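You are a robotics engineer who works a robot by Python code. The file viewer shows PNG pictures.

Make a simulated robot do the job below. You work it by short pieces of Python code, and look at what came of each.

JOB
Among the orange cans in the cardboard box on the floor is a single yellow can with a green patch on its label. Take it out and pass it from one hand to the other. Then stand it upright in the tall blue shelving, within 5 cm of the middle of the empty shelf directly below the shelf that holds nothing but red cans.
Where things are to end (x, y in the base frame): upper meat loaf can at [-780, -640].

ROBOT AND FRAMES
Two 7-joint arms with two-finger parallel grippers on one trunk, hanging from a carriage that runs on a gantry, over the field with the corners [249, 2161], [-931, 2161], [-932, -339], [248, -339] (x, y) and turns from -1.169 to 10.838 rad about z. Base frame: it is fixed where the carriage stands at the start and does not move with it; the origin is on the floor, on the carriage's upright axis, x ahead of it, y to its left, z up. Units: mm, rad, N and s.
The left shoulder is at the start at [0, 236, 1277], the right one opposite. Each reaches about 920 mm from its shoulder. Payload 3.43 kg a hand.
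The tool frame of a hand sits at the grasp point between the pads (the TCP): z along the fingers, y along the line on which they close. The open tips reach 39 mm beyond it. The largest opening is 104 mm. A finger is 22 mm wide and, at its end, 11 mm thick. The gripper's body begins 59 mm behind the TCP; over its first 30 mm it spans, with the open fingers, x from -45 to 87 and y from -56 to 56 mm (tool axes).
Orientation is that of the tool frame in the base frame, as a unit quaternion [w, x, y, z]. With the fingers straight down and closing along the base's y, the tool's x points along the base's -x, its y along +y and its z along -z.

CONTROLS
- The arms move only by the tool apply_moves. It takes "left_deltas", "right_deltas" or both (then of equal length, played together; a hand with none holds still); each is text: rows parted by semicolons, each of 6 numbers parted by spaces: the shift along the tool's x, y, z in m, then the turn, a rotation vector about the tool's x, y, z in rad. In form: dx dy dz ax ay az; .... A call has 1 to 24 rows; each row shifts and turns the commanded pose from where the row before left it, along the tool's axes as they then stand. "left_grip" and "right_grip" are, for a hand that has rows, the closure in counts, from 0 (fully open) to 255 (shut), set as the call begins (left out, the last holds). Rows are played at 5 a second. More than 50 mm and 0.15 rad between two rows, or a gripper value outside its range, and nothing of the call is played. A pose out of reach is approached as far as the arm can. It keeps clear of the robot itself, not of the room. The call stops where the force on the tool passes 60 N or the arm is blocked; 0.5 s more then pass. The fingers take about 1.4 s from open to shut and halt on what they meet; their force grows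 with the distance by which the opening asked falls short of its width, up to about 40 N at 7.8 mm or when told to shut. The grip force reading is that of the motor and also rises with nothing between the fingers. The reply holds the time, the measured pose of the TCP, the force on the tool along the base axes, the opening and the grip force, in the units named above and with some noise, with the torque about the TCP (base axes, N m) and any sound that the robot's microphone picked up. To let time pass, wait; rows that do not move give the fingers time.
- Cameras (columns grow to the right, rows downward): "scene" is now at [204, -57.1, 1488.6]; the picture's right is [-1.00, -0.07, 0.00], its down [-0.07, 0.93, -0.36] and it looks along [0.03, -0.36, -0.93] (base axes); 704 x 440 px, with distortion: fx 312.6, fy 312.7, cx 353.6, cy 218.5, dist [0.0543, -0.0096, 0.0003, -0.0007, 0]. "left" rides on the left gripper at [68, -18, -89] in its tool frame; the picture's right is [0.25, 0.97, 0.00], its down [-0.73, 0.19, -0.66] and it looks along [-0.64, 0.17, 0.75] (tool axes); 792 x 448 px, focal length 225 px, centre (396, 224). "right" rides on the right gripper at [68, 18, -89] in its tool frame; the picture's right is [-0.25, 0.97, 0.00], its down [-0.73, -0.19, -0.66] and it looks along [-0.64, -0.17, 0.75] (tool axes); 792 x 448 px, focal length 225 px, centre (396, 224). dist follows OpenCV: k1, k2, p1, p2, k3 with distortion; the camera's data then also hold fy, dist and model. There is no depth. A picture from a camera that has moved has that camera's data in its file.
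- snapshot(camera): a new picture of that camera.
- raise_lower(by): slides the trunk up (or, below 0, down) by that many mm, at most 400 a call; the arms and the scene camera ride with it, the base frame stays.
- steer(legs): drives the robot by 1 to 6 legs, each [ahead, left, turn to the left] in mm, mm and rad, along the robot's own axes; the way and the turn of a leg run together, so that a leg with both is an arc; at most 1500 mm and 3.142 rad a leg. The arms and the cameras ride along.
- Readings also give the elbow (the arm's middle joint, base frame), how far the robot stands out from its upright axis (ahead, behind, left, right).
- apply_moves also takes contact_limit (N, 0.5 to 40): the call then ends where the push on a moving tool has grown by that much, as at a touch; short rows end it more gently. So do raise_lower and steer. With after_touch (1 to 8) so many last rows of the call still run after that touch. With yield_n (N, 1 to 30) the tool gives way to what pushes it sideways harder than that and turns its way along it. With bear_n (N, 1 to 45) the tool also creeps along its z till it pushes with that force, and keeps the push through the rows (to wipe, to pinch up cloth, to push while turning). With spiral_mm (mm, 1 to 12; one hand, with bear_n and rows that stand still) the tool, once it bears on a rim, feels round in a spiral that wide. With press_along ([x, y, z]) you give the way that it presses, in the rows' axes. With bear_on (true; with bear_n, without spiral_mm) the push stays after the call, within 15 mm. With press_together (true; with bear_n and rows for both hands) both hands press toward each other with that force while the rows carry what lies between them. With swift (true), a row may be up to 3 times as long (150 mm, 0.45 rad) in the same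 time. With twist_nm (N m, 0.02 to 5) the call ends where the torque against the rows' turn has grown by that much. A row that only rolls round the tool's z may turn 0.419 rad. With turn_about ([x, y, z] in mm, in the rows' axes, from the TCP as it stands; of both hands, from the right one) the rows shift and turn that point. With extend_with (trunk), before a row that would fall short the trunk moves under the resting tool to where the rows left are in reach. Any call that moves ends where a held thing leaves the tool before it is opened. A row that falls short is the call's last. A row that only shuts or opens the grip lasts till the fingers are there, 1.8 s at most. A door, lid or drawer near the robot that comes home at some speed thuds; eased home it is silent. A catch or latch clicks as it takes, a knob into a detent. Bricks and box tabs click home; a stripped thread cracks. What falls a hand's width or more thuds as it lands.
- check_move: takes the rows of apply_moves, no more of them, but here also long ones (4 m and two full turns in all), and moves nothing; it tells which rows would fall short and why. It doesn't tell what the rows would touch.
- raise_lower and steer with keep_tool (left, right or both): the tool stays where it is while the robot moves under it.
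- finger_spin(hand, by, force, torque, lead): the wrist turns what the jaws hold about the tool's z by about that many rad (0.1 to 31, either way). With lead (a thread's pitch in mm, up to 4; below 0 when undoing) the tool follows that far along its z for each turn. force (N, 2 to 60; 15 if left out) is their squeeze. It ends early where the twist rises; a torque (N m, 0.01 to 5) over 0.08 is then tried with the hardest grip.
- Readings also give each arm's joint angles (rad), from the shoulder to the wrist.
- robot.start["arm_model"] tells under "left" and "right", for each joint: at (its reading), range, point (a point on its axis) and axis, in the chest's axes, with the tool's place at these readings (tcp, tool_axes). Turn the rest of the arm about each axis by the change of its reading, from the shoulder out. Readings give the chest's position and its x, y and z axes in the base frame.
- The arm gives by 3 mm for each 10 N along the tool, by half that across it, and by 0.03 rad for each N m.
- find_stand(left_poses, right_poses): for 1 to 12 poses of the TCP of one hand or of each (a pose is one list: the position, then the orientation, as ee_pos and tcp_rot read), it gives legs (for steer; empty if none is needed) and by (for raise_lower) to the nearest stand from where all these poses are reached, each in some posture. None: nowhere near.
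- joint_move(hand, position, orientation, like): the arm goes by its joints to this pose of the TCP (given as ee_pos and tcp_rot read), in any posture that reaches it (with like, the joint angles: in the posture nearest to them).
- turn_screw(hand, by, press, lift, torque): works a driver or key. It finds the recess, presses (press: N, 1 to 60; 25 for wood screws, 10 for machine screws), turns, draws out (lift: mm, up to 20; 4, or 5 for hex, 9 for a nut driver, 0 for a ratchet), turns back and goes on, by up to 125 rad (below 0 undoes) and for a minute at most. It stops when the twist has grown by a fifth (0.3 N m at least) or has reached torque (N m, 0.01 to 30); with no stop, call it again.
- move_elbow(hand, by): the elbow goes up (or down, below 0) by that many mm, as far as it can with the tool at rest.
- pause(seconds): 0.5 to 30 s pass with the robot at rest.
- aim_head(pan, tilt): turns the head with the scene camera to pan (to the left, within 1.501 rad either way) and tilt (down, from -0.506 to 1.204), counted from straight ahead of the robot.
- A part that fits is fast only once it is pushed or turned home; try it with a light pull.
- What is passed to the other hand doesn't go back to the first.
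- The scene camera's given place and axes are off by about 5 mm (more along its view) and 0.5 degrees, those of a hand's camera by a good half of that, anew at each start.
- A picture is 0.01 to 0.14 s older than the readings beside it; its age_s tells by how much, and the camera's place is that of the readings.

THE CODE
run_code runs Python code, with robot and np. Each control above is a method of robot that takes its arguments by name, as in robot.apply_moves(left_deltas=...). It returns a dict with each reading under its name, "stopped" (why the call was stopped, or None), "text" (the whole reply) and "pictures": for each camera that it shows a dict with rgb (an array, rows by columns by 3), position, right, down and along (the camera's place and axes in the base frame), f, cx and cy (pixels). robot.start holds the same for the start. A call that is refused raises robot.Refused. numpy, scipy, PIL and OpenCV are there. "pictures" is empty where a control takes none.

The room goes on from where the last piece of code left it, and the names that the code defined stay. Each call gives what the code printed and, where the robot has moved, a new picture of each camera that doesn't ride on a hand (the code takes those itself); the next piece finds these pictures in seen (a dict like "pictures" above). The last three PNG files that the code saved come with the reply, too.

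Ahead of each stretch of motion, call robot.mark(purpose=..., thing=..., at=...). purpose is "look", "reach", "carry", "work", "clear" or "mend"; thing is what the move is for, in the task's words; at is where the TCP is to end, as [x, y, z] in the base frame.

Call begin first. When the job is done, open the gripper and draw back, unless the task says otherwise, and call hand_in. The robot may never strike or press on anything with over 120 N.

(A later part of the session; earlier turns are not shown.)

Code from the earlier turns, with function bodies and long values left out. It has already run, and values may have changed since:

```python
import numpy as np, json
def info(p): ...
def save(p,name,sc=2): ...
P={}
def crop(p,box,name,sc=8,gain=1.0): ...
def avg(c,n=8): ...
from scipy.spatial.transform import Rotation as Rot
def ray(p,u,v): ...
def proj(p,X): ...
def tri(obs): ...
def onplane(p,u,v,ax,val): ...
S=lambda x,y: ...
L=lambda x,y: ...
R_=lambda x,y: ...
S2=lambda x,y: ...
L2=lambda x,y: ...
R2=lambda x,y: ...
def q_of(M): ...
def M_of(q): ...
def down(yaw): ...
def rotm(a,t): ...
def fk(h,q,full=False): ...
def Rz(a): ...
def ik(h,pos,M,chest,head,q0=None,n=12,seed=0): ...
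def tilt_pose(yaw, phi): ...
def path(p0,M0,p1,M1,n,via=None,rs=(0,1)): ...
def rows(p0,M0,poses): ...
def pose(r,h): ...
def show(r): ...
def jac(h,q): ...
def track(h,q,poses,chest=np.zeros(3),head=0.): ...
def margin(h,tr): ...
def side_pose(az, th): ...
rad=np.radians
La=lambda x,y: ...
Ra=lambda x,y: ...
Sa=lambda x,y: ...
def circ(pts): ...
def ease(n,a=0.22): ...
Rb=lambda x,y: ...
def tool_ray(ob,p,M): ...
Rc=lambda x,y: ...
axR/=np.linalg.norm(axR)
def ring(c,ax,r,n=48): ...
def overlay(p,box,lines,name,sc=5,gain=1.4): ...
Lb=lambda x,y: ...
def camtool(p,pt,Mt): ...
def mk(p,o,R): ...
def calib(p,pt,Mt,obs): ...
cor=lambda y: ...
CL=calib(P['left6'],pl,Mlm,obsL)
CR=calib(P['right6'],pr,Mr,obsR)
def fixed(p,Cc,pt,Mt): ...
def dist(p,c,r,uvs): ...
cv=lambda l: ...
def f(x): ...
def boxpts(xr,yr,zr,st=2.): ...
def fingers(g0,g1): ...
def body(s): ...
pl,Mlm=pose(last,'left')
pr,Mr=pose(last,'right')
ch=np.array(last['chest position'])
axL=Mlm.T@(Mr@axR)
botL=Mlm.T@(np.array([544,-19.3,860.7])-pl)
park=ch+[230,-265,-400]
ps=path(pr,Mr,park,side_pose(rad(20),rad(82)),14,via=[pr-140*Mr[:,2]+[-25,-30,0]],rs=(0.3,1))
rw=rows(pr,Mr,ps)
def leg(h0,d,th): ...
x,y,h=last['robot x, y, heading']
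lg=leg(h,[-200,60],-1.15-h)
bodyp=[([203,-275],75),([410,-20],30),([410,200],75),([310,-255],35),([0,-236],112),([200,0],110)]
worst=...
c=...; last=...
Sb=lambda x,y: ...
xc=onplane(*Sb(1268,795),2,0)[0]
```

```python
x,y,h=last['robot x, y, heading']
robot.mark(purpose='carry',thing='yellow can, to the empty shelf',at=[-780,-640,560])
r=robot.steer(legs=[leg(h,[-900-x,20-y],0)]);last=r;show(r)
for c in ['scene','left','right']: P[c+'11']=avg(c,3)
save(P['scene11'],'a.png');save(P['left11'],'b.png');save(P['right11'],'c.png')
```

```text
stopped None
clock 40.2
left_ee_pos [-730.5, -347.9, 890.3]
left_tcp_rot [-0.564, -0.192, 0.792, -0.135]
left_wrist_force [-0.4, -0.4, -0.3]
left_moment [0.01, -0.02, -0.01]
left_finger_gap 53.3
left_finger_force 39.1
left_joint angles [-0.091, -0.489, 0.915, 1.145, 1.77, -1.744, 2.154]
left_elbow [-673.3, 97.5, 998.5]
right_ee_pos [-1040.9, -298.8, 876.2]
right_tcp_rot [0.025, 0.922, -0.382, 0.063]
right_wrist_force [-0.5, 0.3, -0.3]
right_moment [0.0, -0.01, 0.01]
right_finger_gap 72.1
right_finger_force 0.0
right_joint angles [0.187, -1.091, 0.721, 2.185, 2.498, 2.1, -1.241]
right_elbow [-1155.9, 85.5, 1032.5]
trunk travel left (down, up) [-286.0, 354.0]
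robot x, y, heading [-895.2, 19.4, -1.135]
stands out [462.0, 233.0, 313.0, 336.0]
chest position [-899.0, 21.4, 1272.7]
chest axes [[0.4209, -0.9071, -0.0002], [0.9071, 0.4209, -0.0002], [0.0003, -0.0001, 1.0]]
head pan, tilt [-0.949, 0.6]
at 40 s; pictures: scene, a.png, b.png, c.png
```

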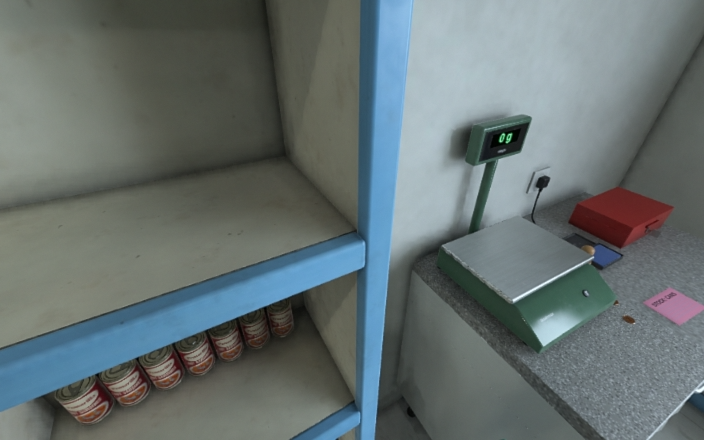

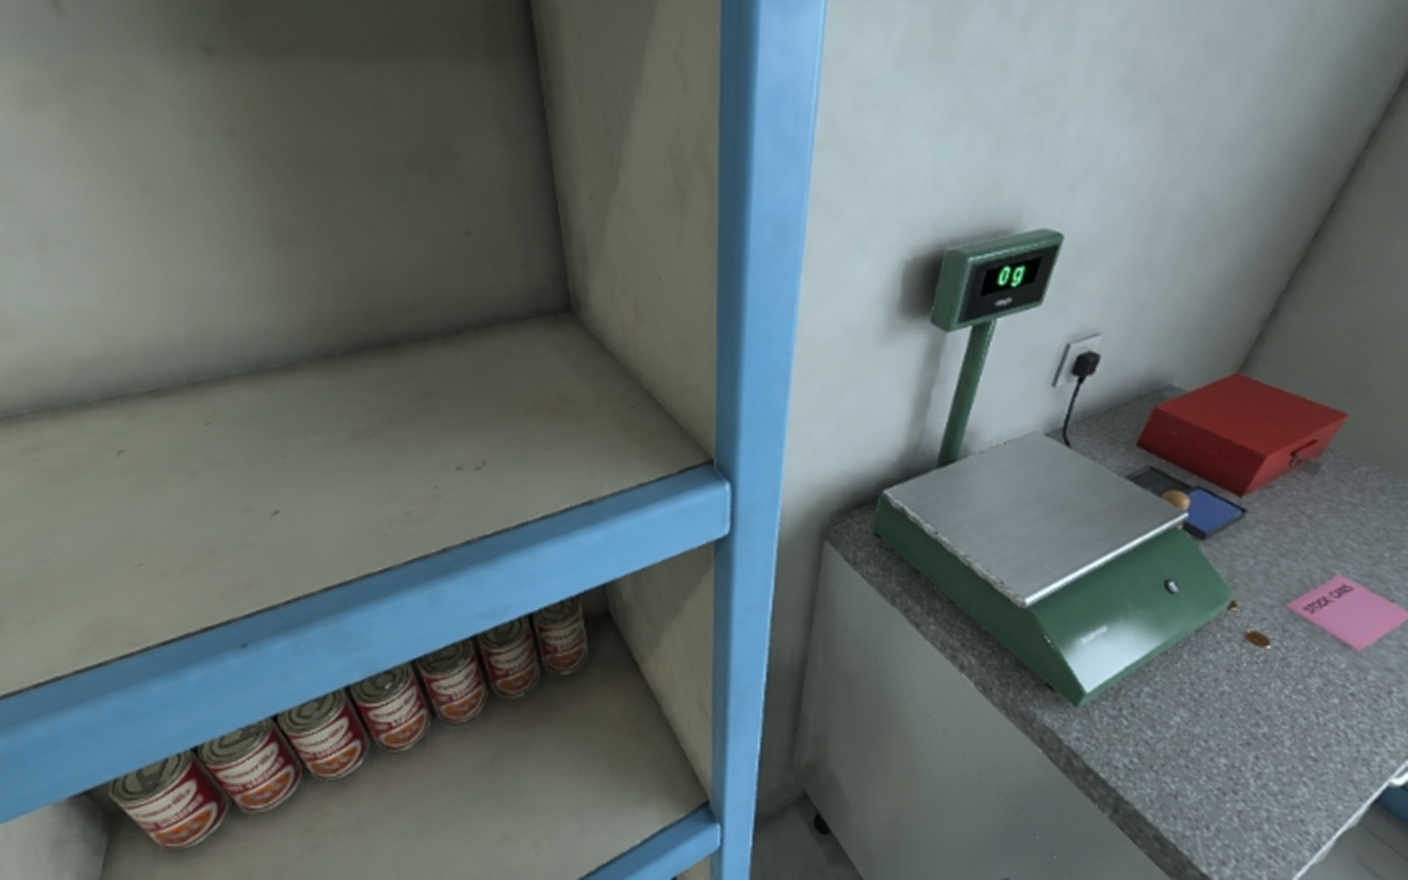

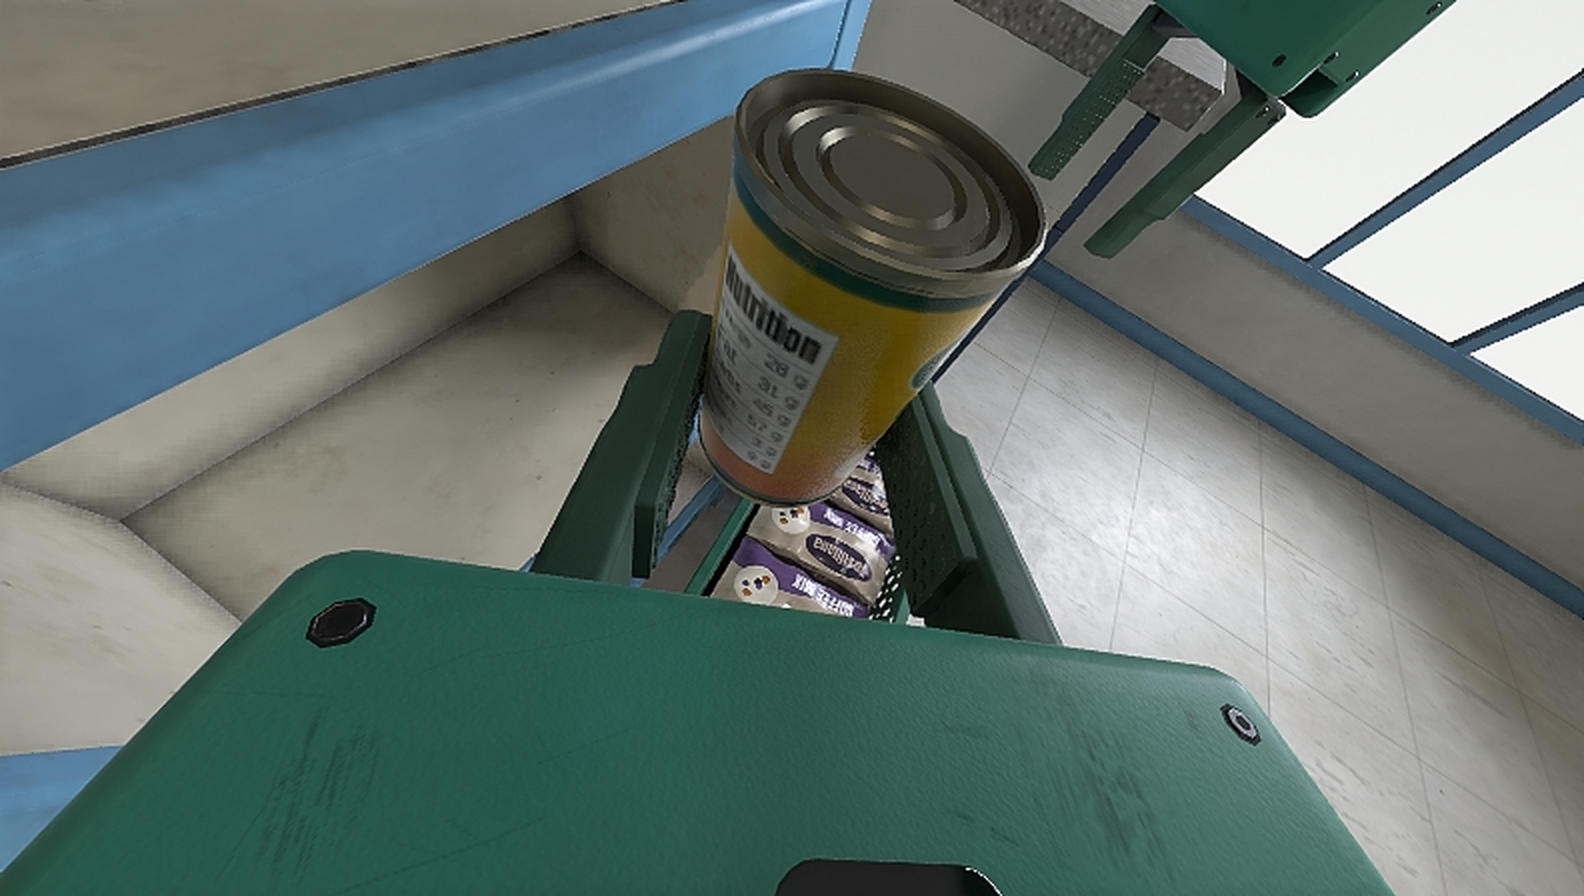

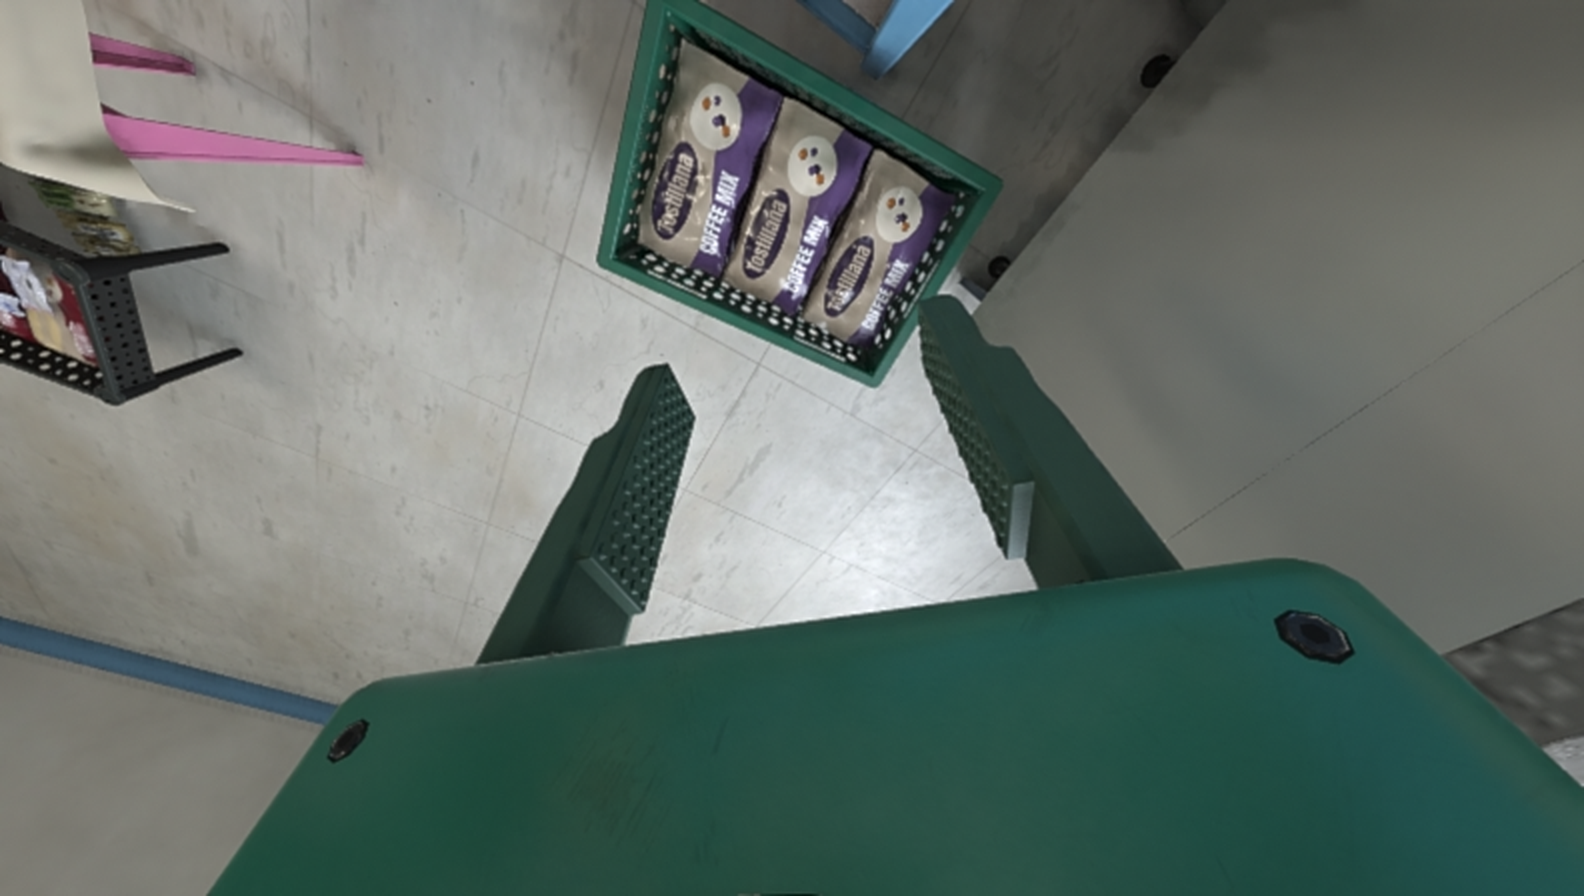

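```python
Sc=lambda x,y:(P['scene11'],x/2,y/2)
pl,Mlm=pose(last,'left');pr,Mr=pose(last,'right')
pL11=fixed(P['left11'],CL,pl,Mlm);pR11=fixed(P['right11'],CR,pr,Mr)
Lc=lambda x,y:(pL11,x/2,y/2);Rd=lambda x,y:(pR11,x/2,y/2)
a=tri([Sc(1081,705),Sb(1389,467)]);print('scale corner',a,tri([Sc(1026,603),Sb(1343,403)]))
zt=a[0][2]-8
print('counter edge',[onplane(*Sc(*uv),2,zt).tolist() for uv in[(828,530),(1215,878),(1325,850),(1407,765)]])
print('near corner',onplane(*Lc(1226,85),2,zt),onplane(*Lc(1188,130),2,zt-35),onplane(*Rd(1450,655),2,zt-35),onplane(*Rd(1583,600),2,zt-35))
print('rail3 end',tri([Sc(710,802),Sb(1173,506)]),'rail4 end',tri([Sc(713,462),Sb(1326,238)]))
for z in(490,510,530):print(z,[onplane(*Lc(*uv),2,z).tolist() for uv in[(581,251),(120,520),(0,757),(120,746)]])
pL9=P['left9']
print('rail2 right end',tri([Sb(1088,661),(pL9,1520/2,492/2),(P['left6'],1568/2,543/2)]))
print('bay1 rail2 ends',tri([(P['scene6'],578/2,388/2),(P['scene1'],268,144.5),S2(498,382)]),tri([(P['scene6'],882/2,409/2),(P['scene1'],471,157),(pL9,1043/2,354/2),(P['left6'],1068/2,343/2)]))
q=np.array(last['right_joint angles']);ch=np.array(last['chest position']);hd=last['robot x, y, heading'][2]
print((fk('right',q,True)[2]@Rz(hd).T+ch).round())
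```

```text
scale corner (array([-1428.6,  -396.4,   882.3]), [1.9, 1.9]) (array([-1426.6,  -488.6,   956.7]), [1.0, 1.0])
counter edge [[-1369.0, -763.2, 874.3], [-1384.5, -240.4, 874.3], [-1496.8, -205.9, 874.3], [-1662.9, -205.0, 874.3]]
near corner [-1434.   -211.6   874.3] [-1386.9  -216.9   839.3] [-1368.1  -331.6   839.3] [-1366.9  -376.8   839.3]
rail3 end (array([-1014.3,  -501.8,   892.8]), [2.5, 2.5]) rail4 end (array([-1015. ,  -501.8,  1298.6]), [3.6, 3.6])
490 [[-1050.8, -807.0, 490.0], [-534.6, -803.5, 490.0], [-410.1, -687.2, 490.0], [-446.6, -638.7, 490.0]]
510 [[-1035.2, -787.8, 510.0], [-539.9, -784.5, 510.0], [-420.6, -672.9, 510.0], [-455.5, -626.5, 510.0]]
530 [[-1019.5, -768.7, 530.0], [-545.3, -765.5, 530.0], [-431.0, -658.7, 530.0], [-464.5, -614.2, 530.0]]
rail2 right end (array([-992.4, -498.2,  533.5]), [4.7, 1.3, 3.5])
bay1 rail2 ends (array([ 586.8, -499.6,  536.6]), [1.1, 1.5, 1.0]) (array([  78.5, -505. ,  525.5]), [4.1, 2.2, 1.7, 3.5])
[[-1113.   -78.  1376.]
 [-1113.   -78.  1273.]
 [-1148.    61.  1198.]
 [-1154.    84.  1034.]
 [-1123.   -39.  1026.]
 [-1062.  -279.  1088.]
 [-1055.  -286.  1019.]]
at 40 s; pictures: none, as the robot has not moved
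```

```python
robot.mark(purpose='carry',thing='yellow can, to the empty shelf',at=[-772,-625,552])
r=robot.raise_lower(by=-275);last=r;show(r)
for c in ['scene','left','right']: P[c+'12']=avg(c,4)
save(P['scene12'],'a.png');save(P['left12'],'b.png');save(P['right12'],'c.png')
```

```text
stopped None
clock 44.1
left_ee_pos [-729.5, -347.9, 614.8]
left_tcp_rot [-0.564, -0.192, 0.792, -0.135]
left_wrist_force [-0.1, -0.3, 0.3]
left_moment [0.01, -0.03, 0.0]
left_finger_gap 53.3
left_finger_force 39.0
left_joint angles [-0.091, -0.485, 0.906, 1.152, 1.77, -1.744, 2.154]
left_elbow [-677.3, 96.8, 721.7]
right_ee_pos [-1042.6, -299.2, 603.1]
right_tcp_rot [0.025, 0.922, -0.382, 0.063]
right_wrist_force [0.2, 0.5, -0.4]
right_moment [0.03, -0.01, -0.03]
right_finger_gap 72.1
right_finger_force 0.1
right_joint angles [0.188, -1.086, 0.712, 2.19, 2.496, 2.103, -1.244]
right_elbow [-1154.0, 85.4, 759.0]
trunk travel left (down, up) [-11.0, 629.0]
robot x, y, heading [-895.3, 19.4, -1.135]
stands out [462.0, 233.0, 313.0, 336.0]
chest position [-900.0, 22.5, 999.0]
chest axes [[0.421, -0.9071, -0.0001], [0.9071, 0.421, 0.0], [0.0, -0.0001, 1.0]]
head pan, tilt [-0.949, 0.6]
at 44 s; pictures: scene, a.png, b.png, c.png
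```

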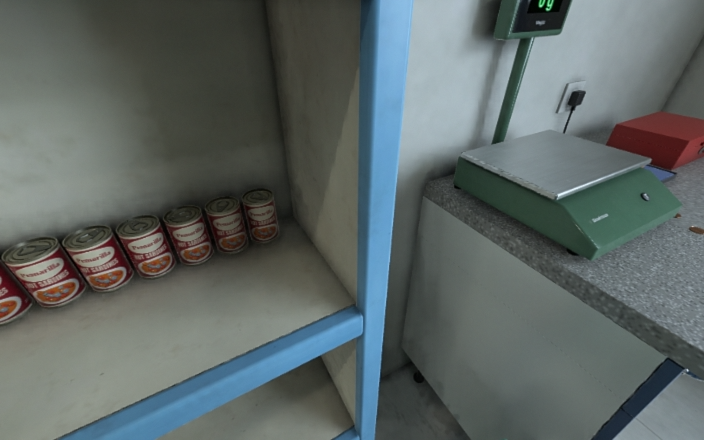

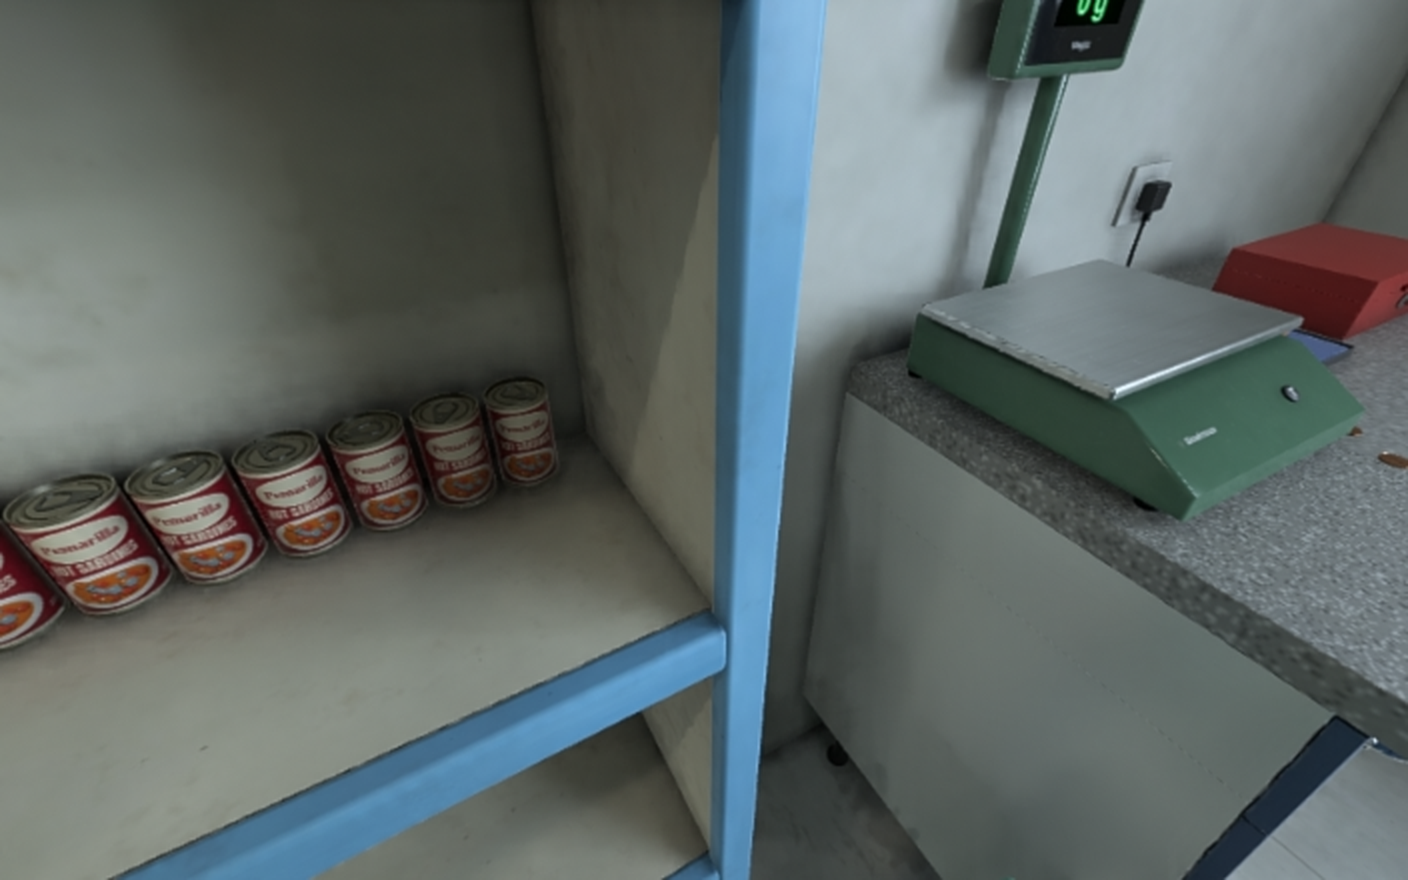

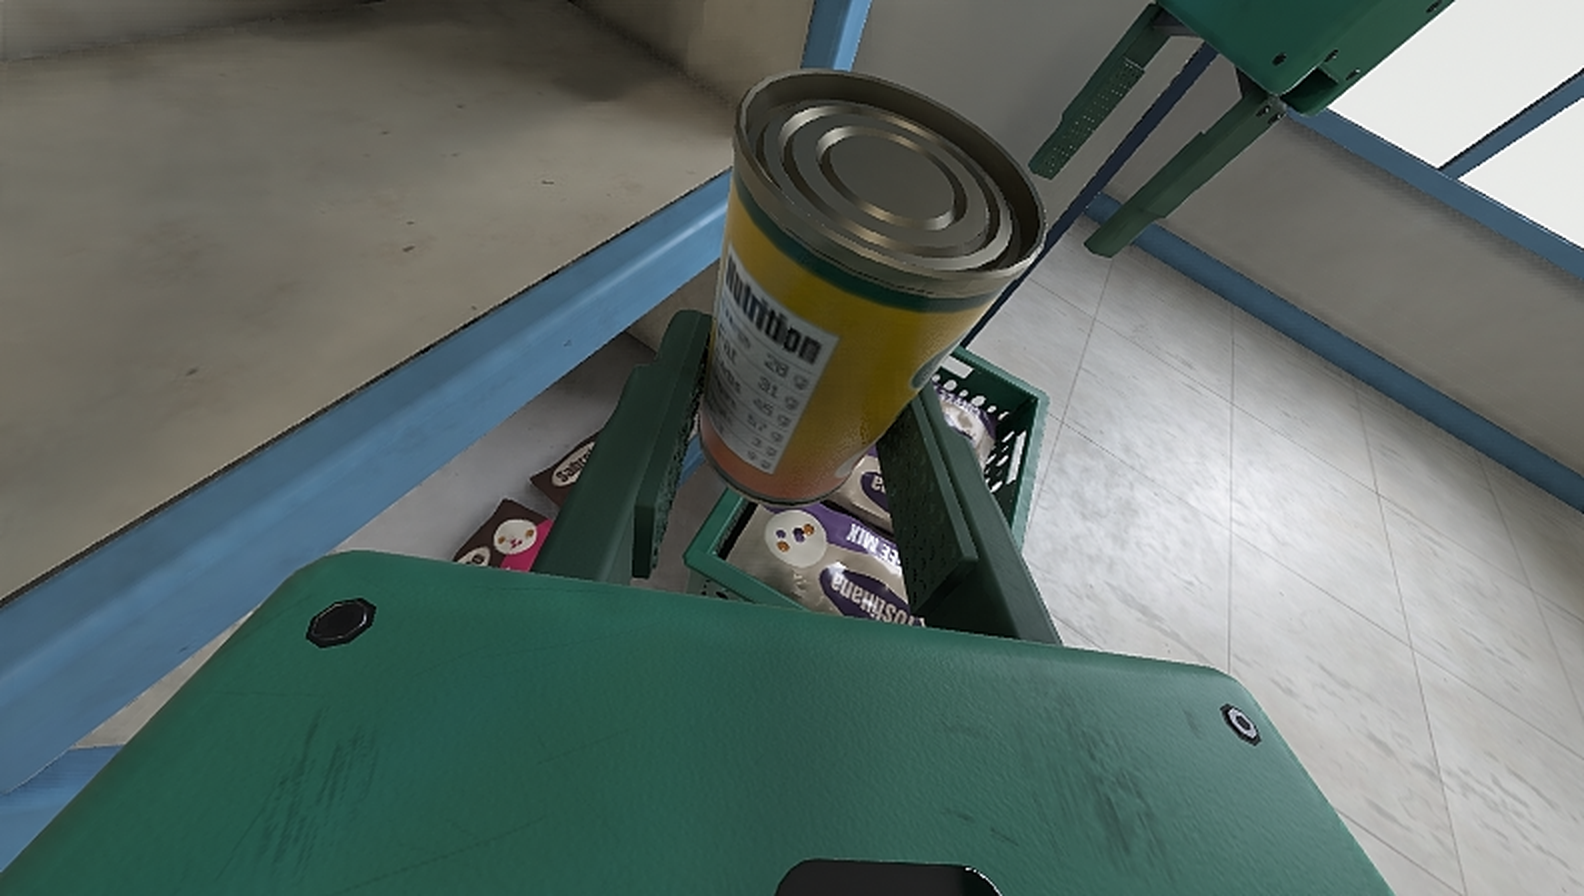

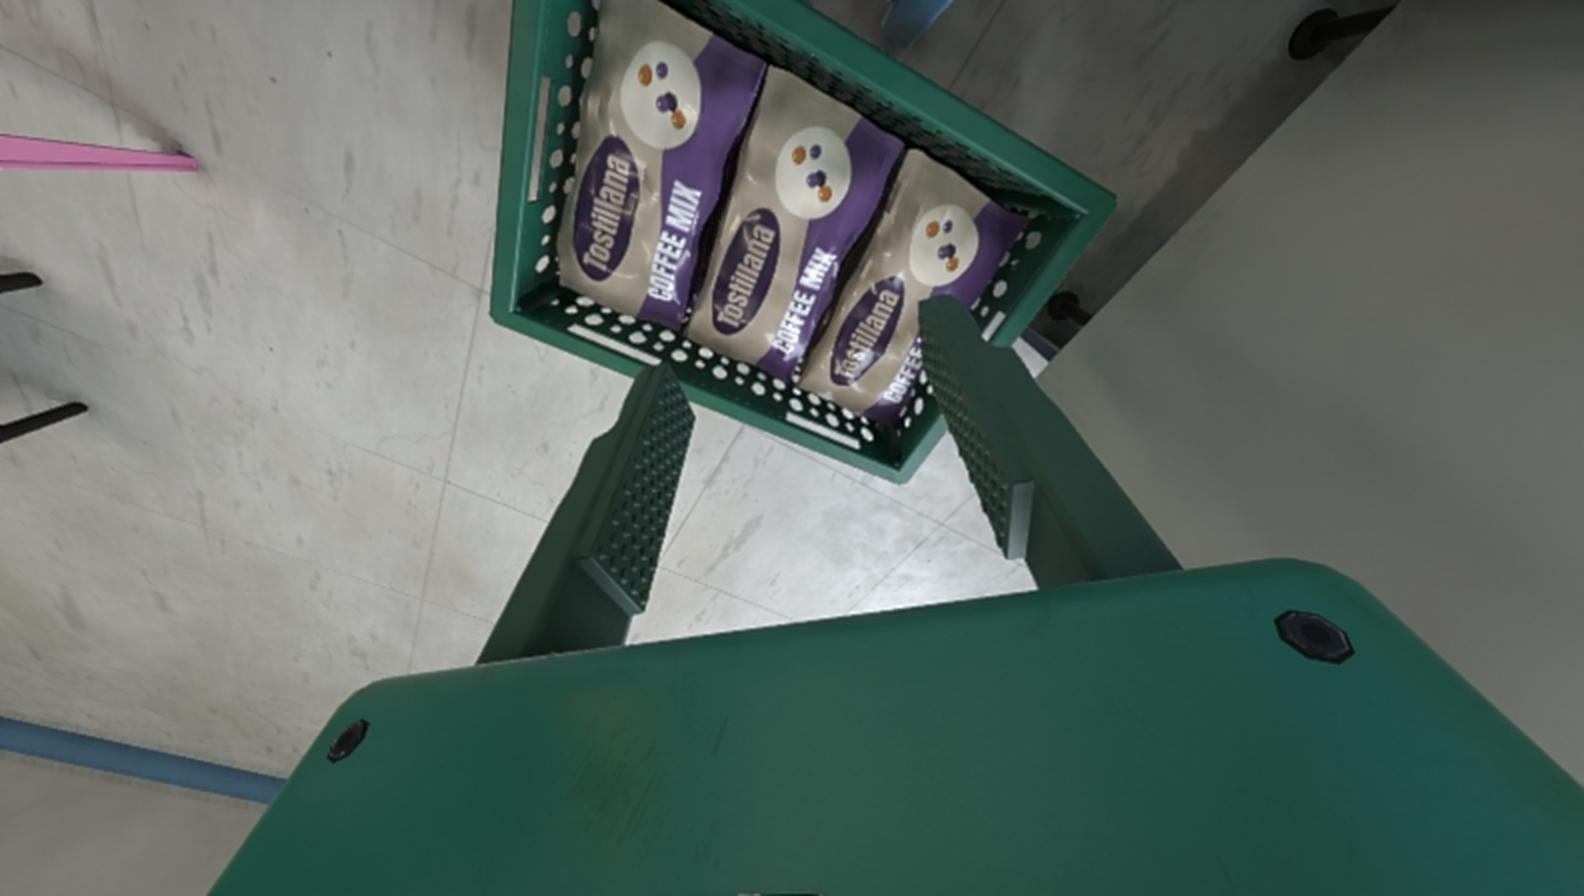

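```python
pl,Mlm=pose(last,'left');pL12=fixed(P['left12'],CL,pl,Mlm);Ld=lambda x,y:(pL12,x/2,y/2);Sd=lambda x,y:(P['scene12'],x/2,y/2)
print('front edge',[onplane(*Ld(*uv),1,-501).tolist() for uv in[(0,604),(400,365),(730,168)]])
print('back corner',tri([Lc(581,251),Ld(556,-10)]),'speck',tri([Lc(543,451),Ld(547,182)]),tri([Lc(437,561),Ld(190,372)]))
print('rail2 end',tri([Sd(709,851),Sb(1088,661)]),'rail3 end',tri([Sd(711,608),Sb(1173,506),Sc(710,802)]))
print('can axis',Mlm@axL,'bottom',pl+Mlm@botL)
def upright(az):
    M=side_pose(rad(az),rad(19));a=M@axL;v=np.cross(a,[0,0,1.]);return Rot.from_rotvec(v).as_matrix()@M
ch=np.array(last['chest position']);hd=last['robot x, y, heading'][2]
for az in(-112,-116,-120):
    Mp=upright(az);pp=np.array([-781,-640,540.])-Mp@botL
    ps=path(pl,Mlm,pp,Mp,13,via=[[-745,-520,618]],rs=(0,0.7))
    t=track('left',last['left_joint angles'],ps+path(pp,Mp,pp-[0,0,35],Mp,3),ch,hd)
    print(az,margin('left',t),t[-1][1].round(2),(fk('left',t[-1][1],True)[2][3:]@Rz(hd).T+ch).round().tolist())
    print(robot.check_move(left_deltas=rows(pl,Mlm,ps+path(pp,Mp,pp-[0,0,35],Mp,3)))['text'])
```

```text
front edge [[-590.4, -501.0, 528.7], [-702.5, -501.0, 530.0], [-928.6, -501.0, 532.4]]
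back corner (array([-1038.9,  -779.3,   512.5]), [8.3, 8.3]) speck (array([-787.9, -544.7,  559.6]), [27.2, 27.2]) (array([-652.2, -585.4,  494.1]), [4.3, 4.3])
rail2 end (array([-1013.9,  -502.8,   515.3]), [3.2, 3.2]) rail3 end (array([-1013.7,  -502.1,   894.3]), [1.9, 3.4, 1.6])
can axis [0.00539809 0.00228734 0.99998281] bottom [-744.57589651 -355.85974899  584.16881098]
-112 (np.float64(0.0), 0.54) [-0.46  0.52  0.16  0.59  1.52 -0.4   1.71] [[-691.0, -89.0, 756.0], [-693.0, -193.0, 684.0], [-699.0, -437.0, 607.0], [-724.0, -498.0, 584.0]]
every row is in reach
-116 (np.float64(0.0), 0.49) [-0.43  0.57  0.15  0.52  1.6  -0.5   1.64] [[-686.0, -99.0, 765.0], [-686.0, -201.0, 691.0], [-685.0, -443.0, 607.0], [-714.0, -502.0, 584.0]]
every row is in reach
-120 (np.float64(0.0), 0.42) [-0.41  0.64  0.12  0.45  1.67 -0.6   1.58] [[-680.0, -112.0, 777.0], [-678.0, -211.0, 699.0], [-672.0, -450.0, 607.0], [-705.0, -507.0, 584.0]]
every row is in reach
at 44 s; pictures: scene
```

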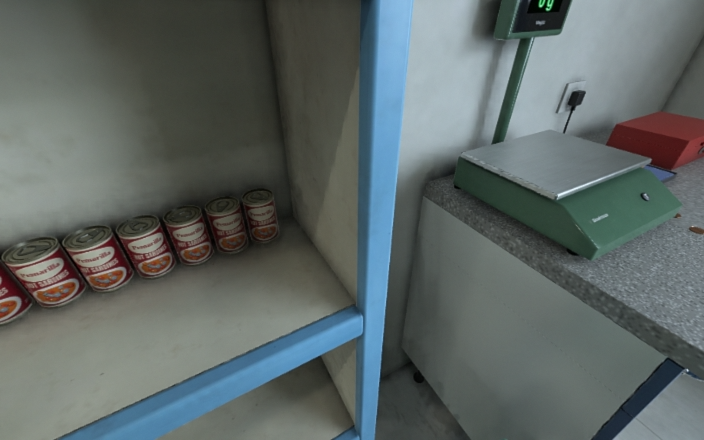

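```python
Mp=upright(-113);pp=np.array([-781,-640,548.])-Mp@botL
ps=path(pl,Mlm,pp,Mp,13,via=[[-745,-520,618]],rs=(0,0.75))
robot.mark(purpose='carry',thing='yellow can, to the middle of the empty shelf',at=(pp-[0,0,25]).round().tolist())
r=robot.apply_moves(left_deltas=rows(pl,Mlm,ps));last=r;show(r)
pl,Mlm=pose(last,'left');print(pp,'can axis',Mlm@axL,'bottom',pl+Mlm@botL)
for c in ['scene','left']: P[c+'13']=avg(c,4)
save(P['scene13'],'a.png');save(P['left13'],'b.png')
```

```text
stopped None
clock 47.2
left_ee_pos [-774.2, -625.4, 579.7]
left_tcp_rot [-0.48, -0.452, 0.681, -0.319]
left_wrist_force [0.4, 0.1, -0.7]
left_moment [0.02, -0.02, 0.0]
left_finger_gap 52.3
left_finger_force 38.4
left_joint angles [-0.454, 0.356, 0.45, 0.565, 1.262, -0.457, 2.009]
left_elbow [-691.0, -78.6, 762.7]
right_ee_pos [-1042.6, -299.1, 602.7]
right_tcp_rot [0.025, 0.922, -0.382, 0.063]
right_wrist_force [0.3, -0.5, -0.7]
right_moment [-0.02, 0.02, -0.01]
right_finger_gap 72.1
right_finger_force 0.1
right_joint angles [0.188, -1.086, 0.712, 2.19, 2.496, 2.101, -1.244]
right_elbow [-1154.0, 85.4, 759.0]
left joints allow a turn about the tool's z of [5.061, -1.396]
trunk travel left (down, up) [-11.0, 629.0]
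robot x, y, heading [-895.3, 19.4, -1.135]
stands out [688.0, 233.0, 331.0, 336.0]
chest position [-899.9, 22.6, 999.0]
chest axes [[0.421, -0.9071, -0.0001], [0.9071, 0.421, 0.0001], [0.0, -0.0001, 1.0]]
head pan, tilt [-0.949, 0.6]
[-774.61045362 -624.38796893  578.73024866] can axis [-0.00373129 -0.00147822  0.99999195] bottom [-780.42880127 -640.98531253  548.92322193]
at 47 s; pictures: scene, a.png, b.png
```

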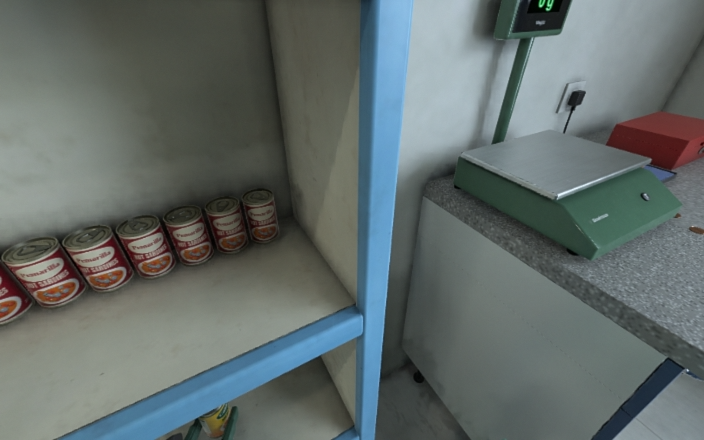

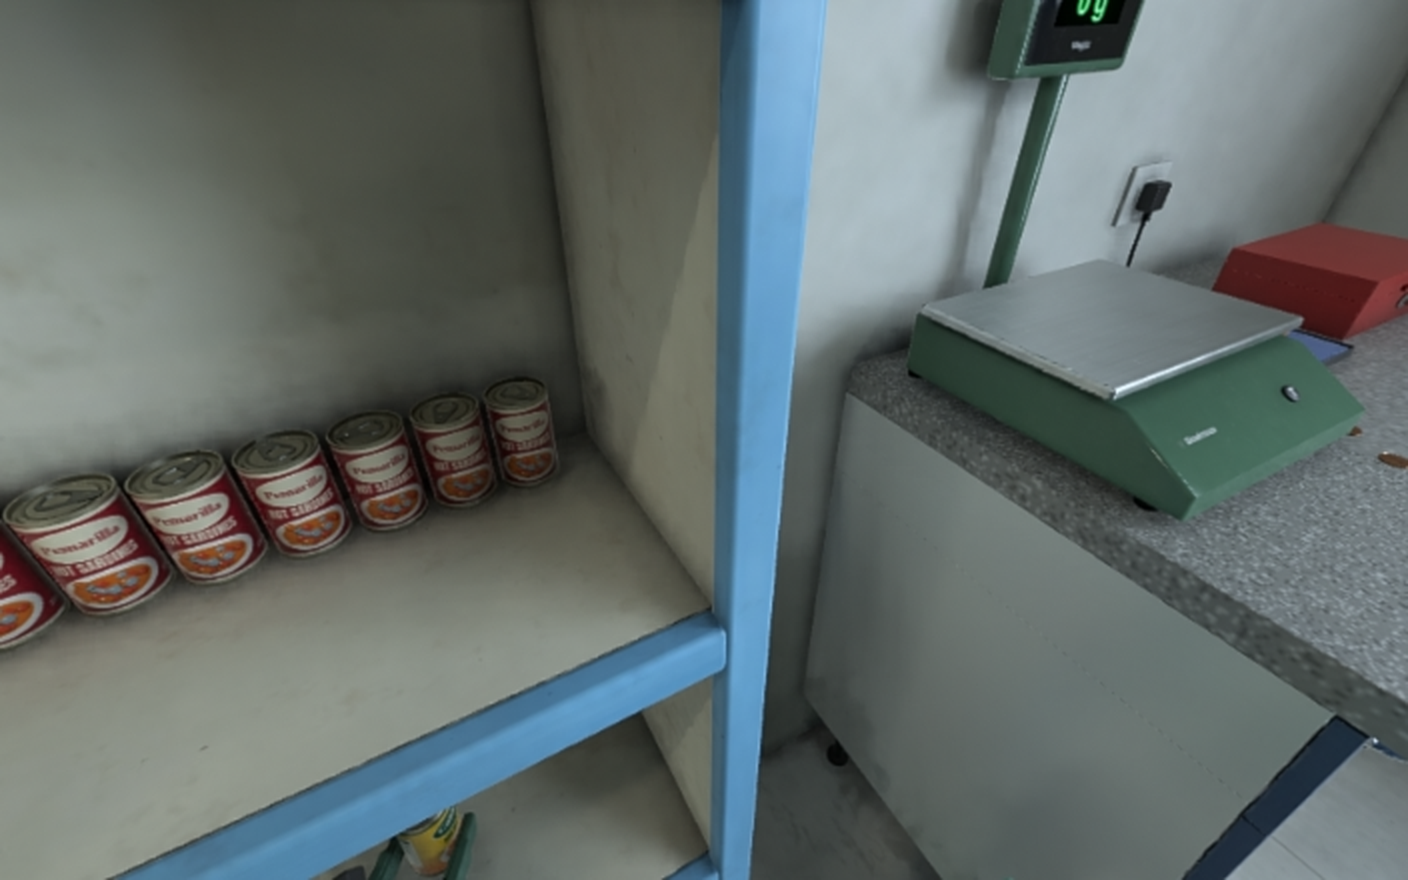

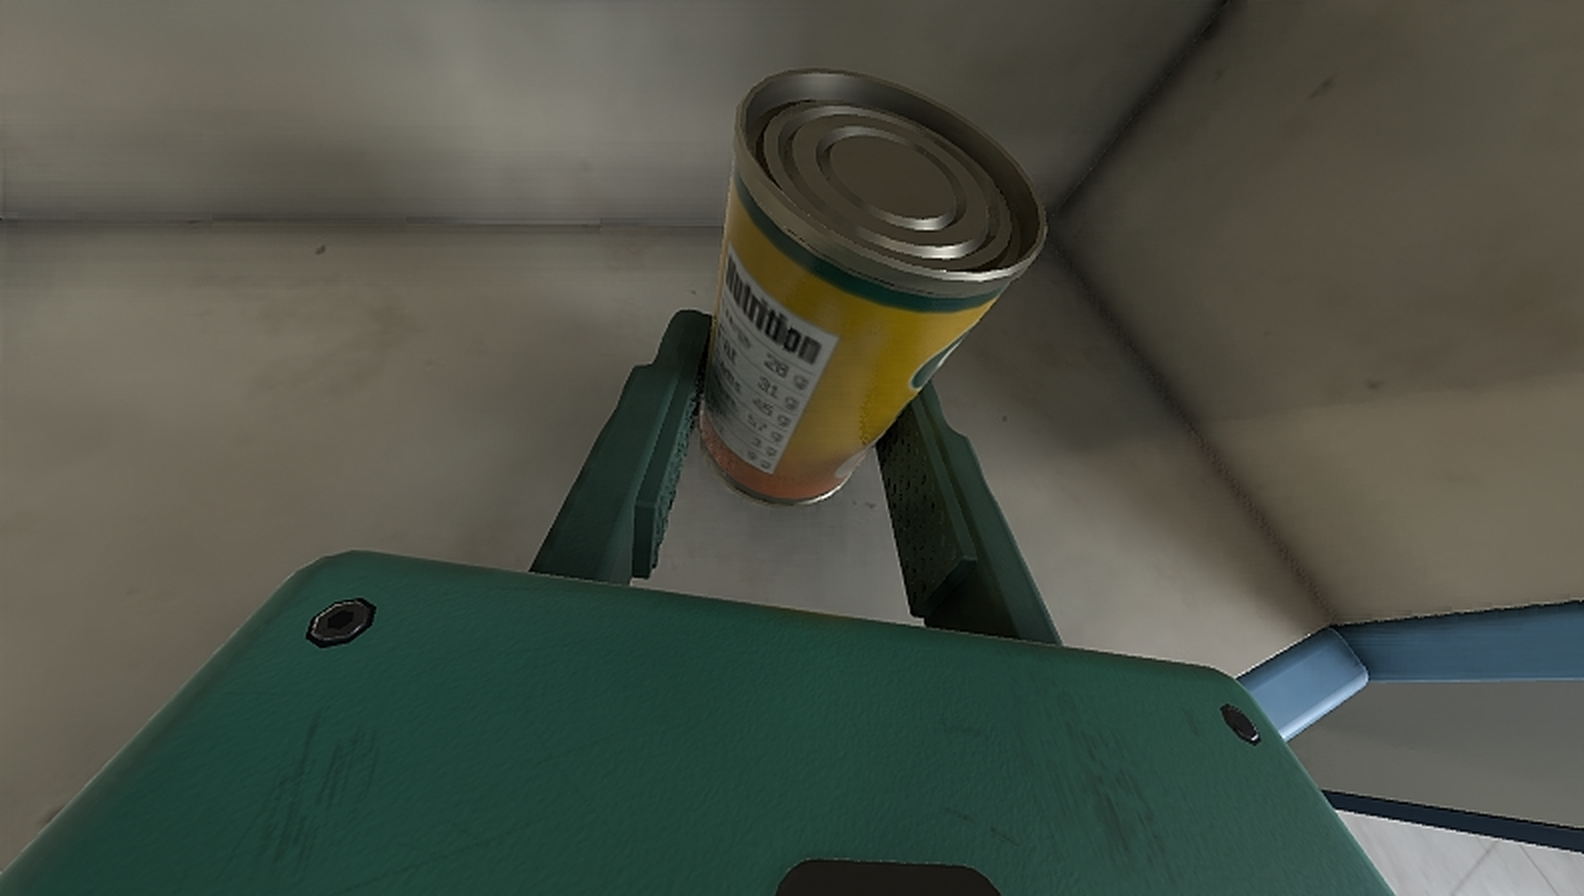

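```python
pL13=fixed(P['left13'],CL,pl,Mlm);Le=lambda x,y:(pL13,x/2,y/2)
print('back corner',tri([Lc(581,251),Le(1046,229)]),'front corner',tri([Le(1334,625),Sd(709,851),Sb(1088,661)]))
print('speck',tri([Le(1004,418),Ld(460,106)]),tri([Le(870,506),Ld(385,132)]))
for z in(510,520,530):print(z,[onplane(*Le(*uv),2,z).tolist() for uv in[(0,219),(1046,229),(1334,625)]])
```

```text
back corner (array([-1026.6,  -778.5,   521.1]), [1.0, 1.0]) front corner (array([-1017.1,  -507.2,   514.5]), [8.7, 2.6, 7.3])
speck (array([-845.4, -624.6,  549.2]), [16.3, 16.3]) (array([-792.8, -610. ,  546.6]), [8.3, 8.3])
510 [[-545.0, -789.3, 510.0], [-1049.3, -795.2, 510.0], [-1035.7, -511.1, 510.0]]
520 [[-556.6, -776.0, 520.0], [-1029.6, -781.6, 520.0], [-1016.9, -515.2, 520.0]]
530 [[-568.2, -762.8, 530.0], [-1009.9, -768.0, 530.0], [-998.0, -519.2, 530.0]]
at 47 s; pictures: none, as the robot has not moved
```

```python
dz=np.cumsum([5,5,5,4,3]+[1.5]*13)
ps=[(pl-[0,0,d],Mlm) for d in dz]
robot.mark(purpose='carry',thing='yellow can, onto the middle of the empty shelf',at=(pl-[0,0,28]).round().tolist())
r=robot.apply_moves(left_deltas=rows(pl,Mlm,ps),contact_limit=3.5);last=r;print(r['text'])
pl,Mlm=pose(last,'left');print('can axis',Mlm@axL,'bottom',pl+Mlm@botL)
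for c in ['scene','left']: P[c+'14']=avg(c,4)
crop(P['scene14'],(150,370,290,440),'a.png',8,1.5);save(P['left14'],'b.png')
```

```text
clock: 50.5
left_ee_pos: [-775.6, -625.5, 550.4]
left_tcp_rot: [-0.482, -0.451, 0.68, -0.318]
left_wrist_force: [0.1, -0.7, 0.1]
left_moment: [-0.01, 0.0, 0.05]
left_finger_gap: 52.3
left_finger_force: 38.6
left_joint angles: [-0.454, 0.475, 0.25, 0.572, 1.447, -0.429, 1.798]
left_elbow: [-689.5, -86.3, 758.6]
right_ee_pos: [-1042.5, -299.4, 602.6]
right_tcp_rot: [0.025, 0.922, -0.382, 0.063]
right_wrist_force: [-0.2, -0.4, -0.5]
right_moment: [-0.01, 0.03, 0.01]
right_finger_gap: 72.1
right_finger_force: 0.1
right_joint angles: [0.188, -1.084, 0.712, 2.19, 2.496, 2.101, -1.244]
right_elbow: [-1154.0, 85.4, 759.0]
left joints allow a turn about the tool's z of: [4.887, -1.571]
trunk travel left (down, up): [-12.0, 628.0]
robot x, y, heading: [-895.4, 19.4, -1.135]
stands out: [689.0, 232.0, 331.0, 336.0]
chest position: [-899.9, 22.3, 998.9]
chest axes: [[0.421, -0.9071, 0.0], [0.9071, 0.421, 0.0], [0.0, 0.0, 1.0]]
head pan, tilt: [-0.949, 0.6]
stopped in row 14 (left hand): the force on the tool changed by as much as was asked; the commanded pose now lies on the row's line, as far along as the tool got
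can axis [2.18519686e-04 5.71052832e-04 9.99999813e-01] bottom [-781.99234939 -641.13117367  519.68006708]
at 50 s; pictures: scene, a.png, b.png
```

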